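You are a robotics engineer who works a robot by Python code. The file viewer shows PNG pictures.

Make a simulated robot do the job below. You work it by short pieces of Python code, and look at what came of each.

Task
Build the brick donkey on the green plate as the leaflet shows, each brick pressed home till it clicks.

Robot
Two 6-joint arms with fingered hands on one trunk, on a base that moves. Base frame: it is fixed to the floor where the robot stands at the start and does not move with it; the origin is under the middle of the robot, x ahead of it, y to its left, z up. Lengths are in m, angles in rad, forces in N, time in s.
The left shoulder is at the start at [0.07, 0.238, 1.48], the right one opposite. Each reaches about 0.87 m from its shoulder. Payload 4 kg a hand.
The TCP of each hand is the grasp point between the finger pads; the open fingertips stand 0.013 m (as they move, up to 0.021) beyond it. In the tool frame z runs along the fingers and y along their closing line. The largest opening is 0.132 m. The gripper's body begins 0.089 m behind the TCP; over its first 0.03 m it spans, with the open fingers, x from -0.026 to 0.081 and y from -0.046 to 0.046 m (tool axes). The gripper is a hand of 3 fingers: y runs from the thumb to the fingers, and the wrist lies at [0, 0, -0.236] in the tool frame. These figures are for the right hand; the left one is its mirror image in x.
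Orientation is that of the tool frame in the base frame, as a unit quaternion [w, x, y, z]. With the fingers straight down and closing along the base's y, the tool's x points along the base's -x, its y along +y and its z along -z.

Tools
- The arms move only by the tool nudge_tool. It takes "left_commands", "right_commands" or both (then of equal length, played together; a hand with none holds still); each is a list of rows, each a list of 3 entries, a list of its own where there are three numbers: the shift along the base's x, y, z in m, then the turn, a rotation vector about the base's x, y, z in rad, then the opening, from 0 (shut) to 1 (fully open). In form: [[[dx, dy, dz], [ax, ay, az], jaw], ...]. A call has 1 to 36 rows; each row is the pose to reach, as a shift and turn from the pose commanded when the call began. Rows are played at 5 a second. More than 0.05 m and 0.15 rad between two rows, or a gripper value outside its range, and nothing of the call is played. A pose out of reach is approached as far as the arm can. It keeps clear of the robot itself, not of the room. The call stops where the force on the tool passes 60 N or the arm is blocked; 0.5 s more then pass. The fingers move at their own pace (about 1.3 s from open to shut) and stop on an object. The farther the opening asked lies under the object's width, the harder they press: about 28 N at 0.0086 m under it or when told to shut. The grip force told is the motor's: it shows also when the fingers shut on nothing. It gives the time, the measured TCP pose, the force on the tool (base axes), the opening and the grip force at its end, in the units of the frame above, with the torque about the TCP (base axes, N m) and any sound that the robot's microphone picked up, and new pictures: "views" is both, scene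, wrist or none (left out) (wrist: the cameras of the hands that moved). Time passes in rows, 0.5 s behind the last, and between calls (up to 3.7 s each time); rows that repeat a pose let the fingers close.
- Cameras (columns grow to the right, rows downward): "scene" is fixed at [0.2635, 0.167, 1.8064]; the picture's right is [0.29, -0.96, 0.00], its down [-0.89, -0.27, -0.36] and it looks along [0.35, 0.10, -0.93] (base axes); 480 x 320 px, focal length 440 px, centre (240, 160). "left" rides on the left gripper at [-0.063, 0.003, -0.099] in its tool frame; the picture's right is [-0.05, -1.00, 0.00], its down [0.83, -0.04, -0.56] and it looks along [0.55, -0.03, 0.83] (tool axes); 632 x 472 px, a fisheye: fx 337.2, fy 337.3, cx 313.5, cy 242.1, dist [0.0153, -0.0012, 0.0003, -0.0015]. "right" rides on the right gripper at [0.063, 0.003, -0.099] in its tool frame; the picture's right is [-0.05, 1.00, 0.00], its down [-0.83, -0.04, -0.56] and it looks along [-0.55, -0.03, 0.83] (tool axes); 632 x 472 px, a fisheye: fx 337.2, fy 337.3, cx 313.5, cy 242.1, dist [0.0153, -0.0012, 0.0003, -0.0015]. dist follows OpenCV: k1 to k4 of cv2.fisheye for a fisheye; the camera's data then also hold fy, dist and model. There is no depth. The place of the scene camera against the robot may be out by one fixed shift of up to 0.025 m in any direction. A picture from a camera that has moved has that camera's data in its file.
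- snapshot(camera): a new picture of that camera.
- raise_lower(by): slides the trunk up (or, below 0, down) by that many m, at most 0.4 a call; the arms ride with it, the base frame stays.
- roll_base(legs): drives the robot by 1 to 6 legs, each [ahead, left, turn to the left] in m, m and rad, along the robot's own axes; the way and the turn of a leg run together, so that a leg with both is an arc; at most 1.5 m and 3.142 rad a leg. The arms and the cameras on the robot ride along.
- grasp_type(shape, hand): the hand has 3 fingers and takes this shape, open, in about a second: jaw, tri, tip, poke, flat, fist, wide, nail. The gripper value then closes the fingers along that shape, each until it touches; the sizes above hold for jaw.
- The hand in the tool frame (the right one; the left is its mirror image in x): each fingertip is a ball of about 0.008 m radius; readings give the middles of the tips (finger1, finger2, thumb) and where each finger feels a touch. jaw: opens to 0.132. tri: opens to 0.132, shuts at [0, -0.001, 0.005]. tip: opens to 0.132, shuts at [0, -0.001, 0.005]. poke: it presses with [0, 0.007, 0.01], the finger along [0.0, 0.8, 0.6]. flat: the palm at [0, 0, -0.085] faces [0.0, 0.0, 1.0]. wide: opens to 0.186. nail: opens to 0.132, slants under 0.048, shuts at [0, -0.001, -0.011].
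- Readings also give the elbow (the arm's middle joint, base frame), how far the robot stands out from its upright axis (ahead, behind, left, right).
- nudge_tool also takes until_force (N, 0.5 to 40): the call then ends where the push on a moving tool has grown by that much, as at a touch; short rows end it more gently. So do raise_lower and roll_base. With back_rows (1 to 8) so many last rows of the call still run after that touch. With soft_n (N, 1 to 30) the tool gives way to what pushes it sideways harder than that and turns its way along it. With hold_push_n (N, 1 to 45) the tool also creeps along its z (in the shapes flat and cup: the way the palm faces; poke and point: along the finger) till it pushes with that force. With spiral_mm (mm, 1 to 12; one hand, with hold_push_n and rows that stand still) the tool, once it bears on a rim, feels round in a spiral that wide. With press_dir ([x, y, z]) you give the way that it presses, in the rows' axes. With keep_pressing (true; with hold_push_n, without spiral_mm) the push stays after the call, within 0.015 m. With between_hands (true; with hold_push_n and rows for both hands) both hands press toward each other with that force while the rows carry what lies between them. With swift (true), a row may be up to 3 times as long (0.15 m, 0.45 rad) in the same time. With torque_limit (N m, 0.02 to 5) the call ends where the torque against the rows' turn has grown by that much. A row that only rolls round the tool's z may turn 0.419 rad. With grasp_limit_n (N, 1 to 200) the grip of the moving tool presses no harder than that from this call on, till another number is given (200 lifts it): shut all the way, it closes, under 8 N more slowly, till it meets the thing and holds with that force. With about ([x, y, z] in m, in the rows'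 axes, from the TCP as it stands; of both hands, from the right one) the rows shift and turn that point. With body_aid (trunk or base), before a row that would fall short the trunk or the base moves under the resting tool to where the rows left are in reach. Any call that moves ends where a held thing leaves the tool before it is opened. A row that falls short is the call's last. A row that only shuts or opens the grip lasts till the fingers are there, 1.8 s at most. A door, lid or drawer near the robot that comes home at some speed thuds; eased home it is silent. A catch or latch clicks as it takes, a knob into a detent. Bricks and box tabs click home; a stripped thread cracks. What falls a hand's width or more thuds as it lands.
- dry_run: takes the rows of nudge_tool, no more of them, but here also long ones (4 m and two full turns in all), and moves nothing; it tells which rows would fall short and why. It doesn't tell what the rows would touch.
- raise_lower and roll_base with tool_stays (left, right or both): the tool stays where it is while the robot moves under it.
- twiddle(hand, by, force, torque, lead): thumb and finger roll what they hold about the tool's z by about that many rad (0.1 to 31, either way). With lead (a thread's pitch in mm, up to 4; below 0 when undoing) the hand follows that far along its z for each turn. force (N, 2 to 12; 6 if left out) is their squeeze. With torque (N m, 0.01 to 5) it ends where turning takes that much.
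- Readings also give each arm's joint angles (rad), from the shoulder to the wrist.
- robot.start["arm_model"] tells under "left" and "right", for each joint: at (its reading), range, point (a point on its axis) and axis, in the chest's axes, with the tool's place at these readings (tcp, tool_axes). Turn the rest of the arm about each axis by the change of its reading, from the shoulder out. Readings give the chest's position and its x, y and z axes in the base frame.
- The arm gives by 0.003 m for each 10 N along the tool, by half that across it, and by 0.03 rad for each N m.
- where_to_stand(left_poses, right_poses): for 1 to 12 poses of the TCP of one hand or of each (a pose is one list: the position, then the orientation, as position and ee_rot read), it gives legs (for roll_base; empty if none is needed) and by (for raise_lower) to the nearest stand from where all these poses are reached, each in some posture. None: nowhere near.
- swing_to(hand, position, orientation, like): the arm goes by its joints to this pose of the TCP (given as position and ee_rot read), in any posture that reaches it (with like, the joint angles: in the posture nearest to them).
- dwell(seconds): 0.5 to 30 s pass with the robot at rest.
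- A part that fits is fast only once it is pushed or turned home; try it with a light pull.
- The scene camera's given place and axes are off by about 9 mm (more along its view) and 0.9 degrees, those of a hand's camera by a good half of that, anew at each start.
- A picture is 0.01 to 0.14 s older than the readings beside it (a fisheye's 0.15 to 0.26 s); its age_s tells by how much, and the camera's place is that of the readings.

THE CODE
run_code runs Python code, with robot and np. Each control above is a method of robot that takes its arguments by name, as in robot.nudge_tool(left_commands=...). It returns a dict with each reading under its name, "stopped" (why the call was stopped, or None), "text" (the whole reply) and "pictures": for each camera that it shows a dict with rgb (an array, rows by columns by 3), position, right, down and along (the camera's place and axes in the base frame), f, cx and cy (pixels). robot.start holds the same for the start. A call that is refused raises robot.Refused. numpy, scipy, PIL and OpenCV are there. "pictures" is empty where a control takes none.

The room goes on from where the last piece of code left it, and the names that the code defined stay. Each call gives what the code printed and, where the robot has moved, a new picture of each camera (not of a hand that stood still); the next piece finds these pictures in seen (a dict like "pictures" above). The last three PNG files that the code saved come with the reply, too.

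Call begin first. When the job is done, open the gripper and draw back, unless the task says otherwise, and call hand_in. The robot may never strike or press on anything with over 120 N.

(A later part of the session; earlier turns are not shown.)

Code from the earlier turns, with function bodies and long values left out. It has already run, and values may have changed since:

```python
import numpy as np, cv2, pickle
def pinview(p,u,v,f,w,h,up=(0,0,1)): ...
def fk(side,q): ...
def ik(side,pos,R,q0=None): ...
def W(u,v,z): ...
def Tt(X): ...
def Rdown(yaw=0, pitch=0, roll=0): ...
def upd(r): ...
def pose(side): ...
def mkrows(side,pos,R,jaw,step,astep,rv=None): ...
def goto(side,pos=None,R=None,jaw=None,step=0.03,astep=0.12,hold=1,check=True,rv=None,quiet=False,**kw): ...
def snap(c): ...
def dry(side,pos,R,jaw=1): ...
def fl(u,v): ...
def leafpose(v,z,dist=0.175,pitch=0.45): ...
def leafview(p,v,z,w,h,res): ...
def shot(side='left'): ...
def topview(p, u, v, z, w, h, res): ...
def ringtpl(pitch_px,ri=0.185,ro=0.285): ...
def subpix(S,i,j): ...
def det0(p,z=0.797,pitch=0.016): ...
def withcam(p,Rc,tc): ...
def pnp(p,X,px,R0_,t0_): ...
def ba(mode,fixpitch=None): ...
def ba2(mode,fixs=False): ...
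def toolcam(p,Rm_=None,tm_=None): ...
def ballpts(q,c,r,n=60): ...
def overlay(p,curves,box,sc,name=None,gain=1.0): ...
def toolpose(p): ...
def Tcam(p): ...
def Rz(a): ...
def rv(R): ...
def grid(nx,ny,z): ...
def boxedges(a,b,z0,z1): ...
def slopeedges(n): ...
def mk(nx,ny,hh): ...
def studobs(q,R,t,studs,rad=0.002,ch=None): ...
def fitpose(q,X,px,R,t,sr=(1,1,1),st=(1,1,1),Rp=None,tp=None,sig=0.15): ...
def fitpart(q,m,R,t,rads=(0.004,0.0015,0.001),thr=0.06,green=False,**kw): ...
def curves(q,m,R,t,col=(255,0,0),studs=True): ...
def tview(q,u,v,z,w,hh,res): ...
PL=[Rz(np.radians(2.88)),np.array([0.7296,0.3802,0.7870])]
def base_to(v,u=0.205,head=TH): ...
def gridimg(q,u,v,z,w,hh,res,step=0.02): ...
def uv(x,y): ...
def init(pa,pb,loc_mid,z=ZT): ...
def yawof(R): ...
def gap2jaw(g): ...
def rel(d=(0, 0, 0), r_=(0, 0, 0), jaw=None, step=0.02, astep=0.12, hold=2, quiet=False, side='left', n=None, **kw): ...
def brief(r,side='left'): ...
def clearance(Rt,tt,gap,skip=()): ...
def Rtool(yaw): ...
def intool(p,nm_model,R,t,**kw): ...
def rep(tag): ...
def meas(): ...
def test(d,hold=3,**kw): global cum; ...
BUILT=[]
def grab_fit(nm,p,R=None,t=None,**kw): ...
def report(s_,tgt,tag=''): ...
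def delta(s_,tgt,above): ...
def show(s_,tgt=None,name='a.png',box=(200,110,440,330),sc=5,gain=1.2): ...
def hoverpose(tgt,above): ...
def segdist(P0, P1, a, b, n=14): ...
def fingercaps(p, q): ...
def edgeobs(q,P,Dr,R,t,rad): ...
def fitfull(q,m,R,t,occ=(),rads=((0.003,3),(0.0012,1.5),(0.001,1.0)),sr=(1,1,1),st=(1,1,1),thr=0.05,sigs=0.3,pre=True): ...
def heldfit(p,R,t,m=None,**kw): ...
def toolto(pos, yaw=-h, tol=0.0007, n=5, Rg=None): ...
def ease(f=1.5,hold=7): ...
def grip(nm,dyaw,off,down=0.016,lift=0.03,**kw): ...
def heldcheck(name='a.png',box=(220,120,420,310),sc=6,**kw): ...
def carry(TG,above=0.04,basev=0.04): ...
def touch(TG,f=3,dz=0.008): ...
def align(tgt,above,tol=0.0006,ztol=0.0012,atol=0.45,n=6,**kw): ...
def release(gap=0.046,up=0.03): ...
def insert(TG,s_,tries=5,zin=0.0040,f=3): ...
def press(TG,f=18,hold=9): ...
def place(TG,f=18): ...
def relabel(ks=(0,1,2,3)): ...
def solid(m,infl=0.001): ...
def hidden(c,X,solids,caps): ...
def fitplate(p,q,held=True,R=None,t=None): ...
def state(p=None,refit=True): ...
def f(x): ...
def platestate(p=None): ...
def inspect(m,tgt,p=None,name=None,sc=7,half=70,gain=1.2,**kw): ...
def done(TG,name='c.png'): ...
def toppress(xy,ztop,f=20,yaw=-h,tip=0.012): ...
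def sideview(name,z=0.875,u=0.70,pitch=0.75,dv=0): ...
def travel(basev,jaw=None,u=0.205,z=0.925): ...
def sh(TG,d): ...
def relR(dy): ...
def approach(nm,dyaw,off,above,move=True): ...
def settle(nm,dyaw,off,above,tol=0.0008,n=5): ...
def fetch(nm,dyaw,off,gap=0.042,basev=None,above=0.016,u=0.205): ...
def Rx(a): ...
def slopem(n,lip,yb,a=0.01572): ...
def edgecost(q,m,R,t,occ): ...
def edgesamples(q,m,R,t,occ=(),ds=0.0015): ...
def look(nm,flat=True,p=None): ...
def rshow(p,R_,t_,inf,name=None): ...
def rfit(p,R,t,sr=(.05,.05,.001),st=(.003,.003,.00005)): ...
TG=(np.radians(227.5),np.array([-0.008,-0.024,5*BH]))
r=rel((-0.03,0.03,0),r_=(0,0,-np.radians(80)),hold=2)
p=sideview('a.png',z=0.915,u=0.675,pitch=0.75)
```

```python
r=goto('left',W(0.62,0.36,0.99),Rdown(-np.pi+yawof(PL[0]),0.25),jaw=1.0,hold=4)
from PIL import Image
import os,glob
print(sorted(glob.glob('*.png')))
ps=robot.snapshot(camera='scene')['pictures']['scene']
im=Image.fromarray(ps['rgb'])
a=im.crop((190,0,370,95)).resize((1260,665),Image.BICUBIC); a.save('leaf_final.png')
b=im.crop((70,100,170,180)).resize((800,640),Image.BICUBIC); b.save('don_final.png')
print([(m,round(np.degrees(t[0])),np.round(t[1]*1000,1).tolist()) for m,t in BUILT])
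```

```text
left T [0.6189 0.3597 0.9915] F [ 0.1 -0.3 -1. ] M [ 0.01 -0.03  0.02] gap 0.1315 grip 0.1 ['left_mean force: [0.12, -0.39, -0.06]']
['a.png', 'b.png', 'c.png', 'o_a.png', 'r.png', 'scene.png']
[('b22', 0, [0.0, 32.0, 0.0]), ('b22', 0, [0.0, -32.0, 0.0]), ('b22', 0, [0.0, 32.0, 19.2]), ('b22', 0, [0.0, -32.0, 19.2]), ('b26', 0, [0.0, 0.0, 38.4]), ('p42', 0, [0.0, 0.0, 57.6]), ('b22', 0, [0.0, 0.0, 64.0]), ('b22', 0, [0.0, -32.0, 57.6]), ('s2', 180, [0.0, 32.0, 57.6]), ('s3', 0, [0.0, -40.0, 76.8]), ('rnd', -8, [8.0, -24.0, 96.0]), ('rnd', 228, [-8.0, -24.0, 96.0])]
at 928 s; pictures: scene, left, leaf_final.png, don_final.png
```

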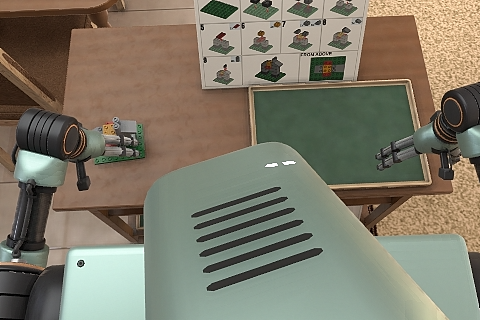

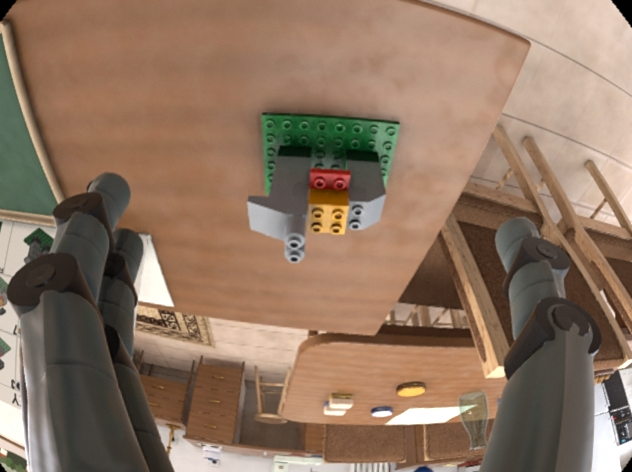

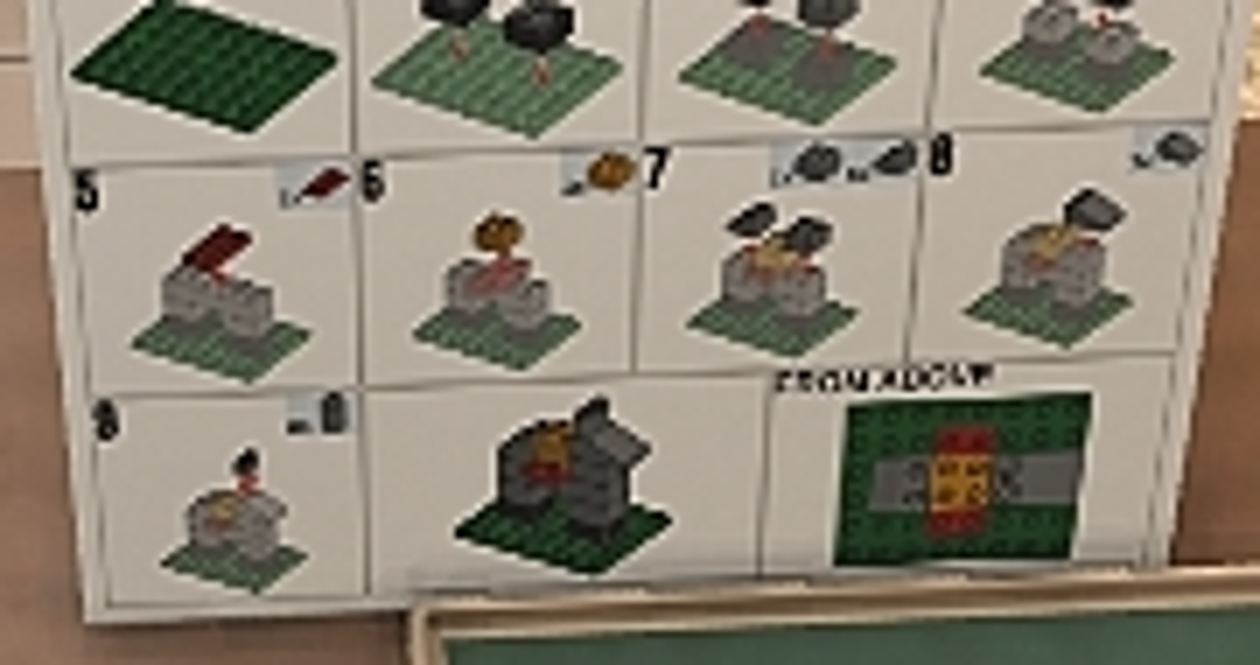

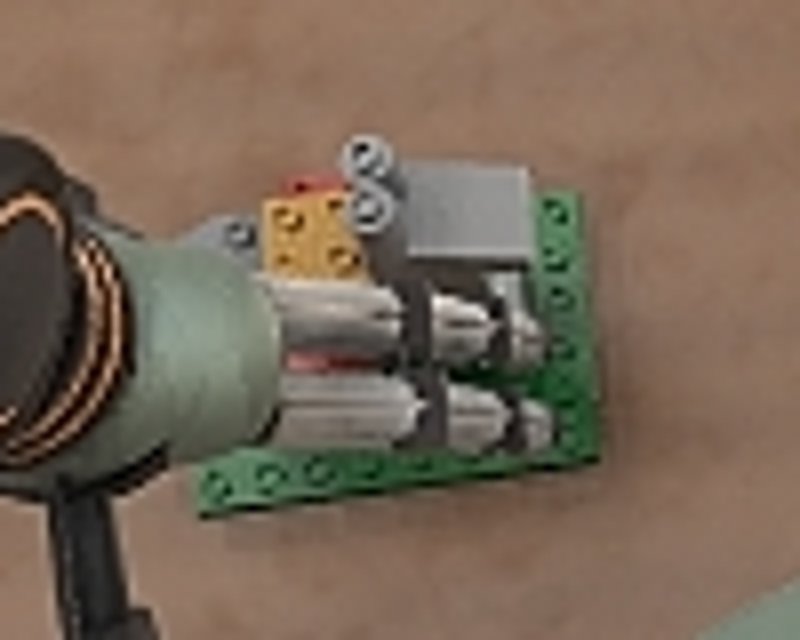

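```python
r=robot.roll_base(legs=[[-0.10,0,0]])
print(r['stopped'], r['left_position'], r['right_position'], r['left_finger_gap'], r['right_finger_gap'])
r=robot.dwell(seconds=1.0)
print([l for l in r['text'].splitlines() if 'heard' in l])
ps=robot.snapshot(camera='scene')['pictures']['scene']
Image.fromarray(ps['rgb']).resize((1200,800),Image.BICUBIC).save('end.png')
```

```text
None [0.3666, 0.5105, 0.993] [0.5477, -0.1207, 0.9838] 0.1315 0.1318
[]
at 930 s; pictures: scene, right, left, end.png
```

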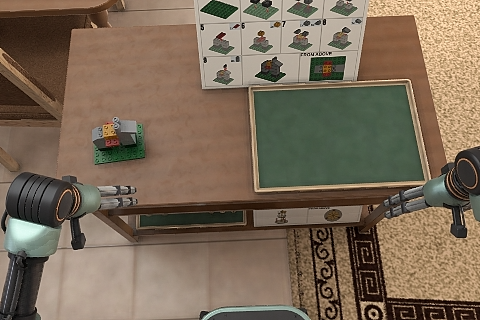

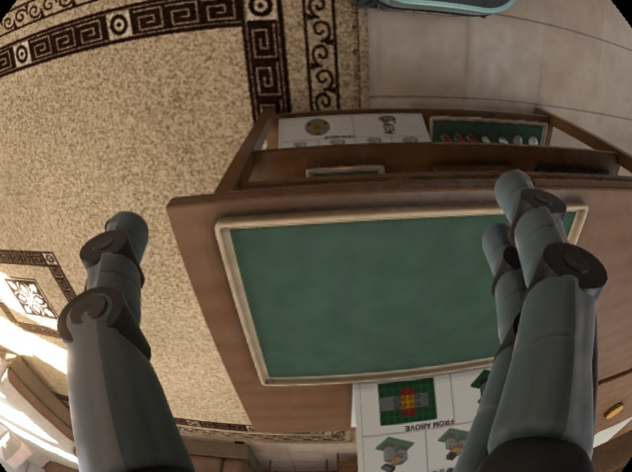

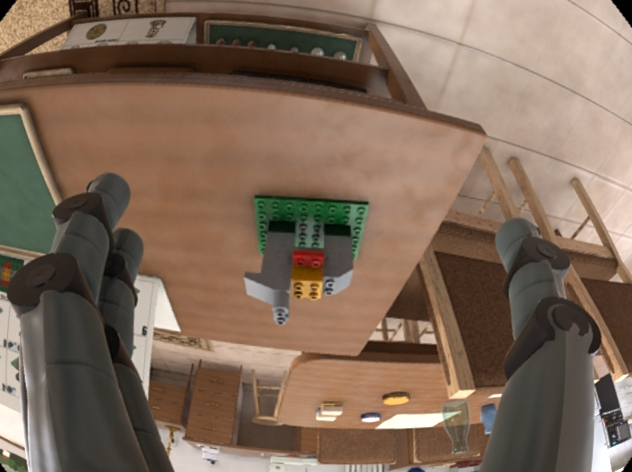

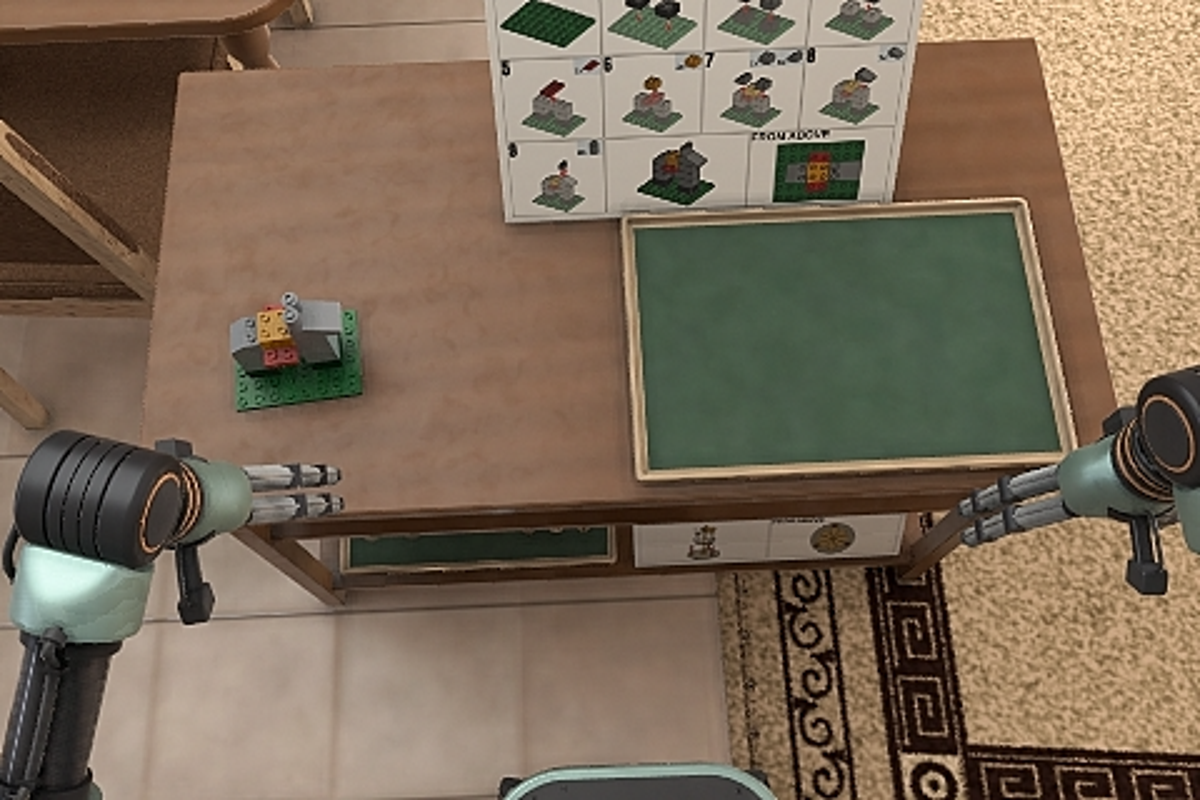

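Request:
hand_in()

```text
Handed in.
```

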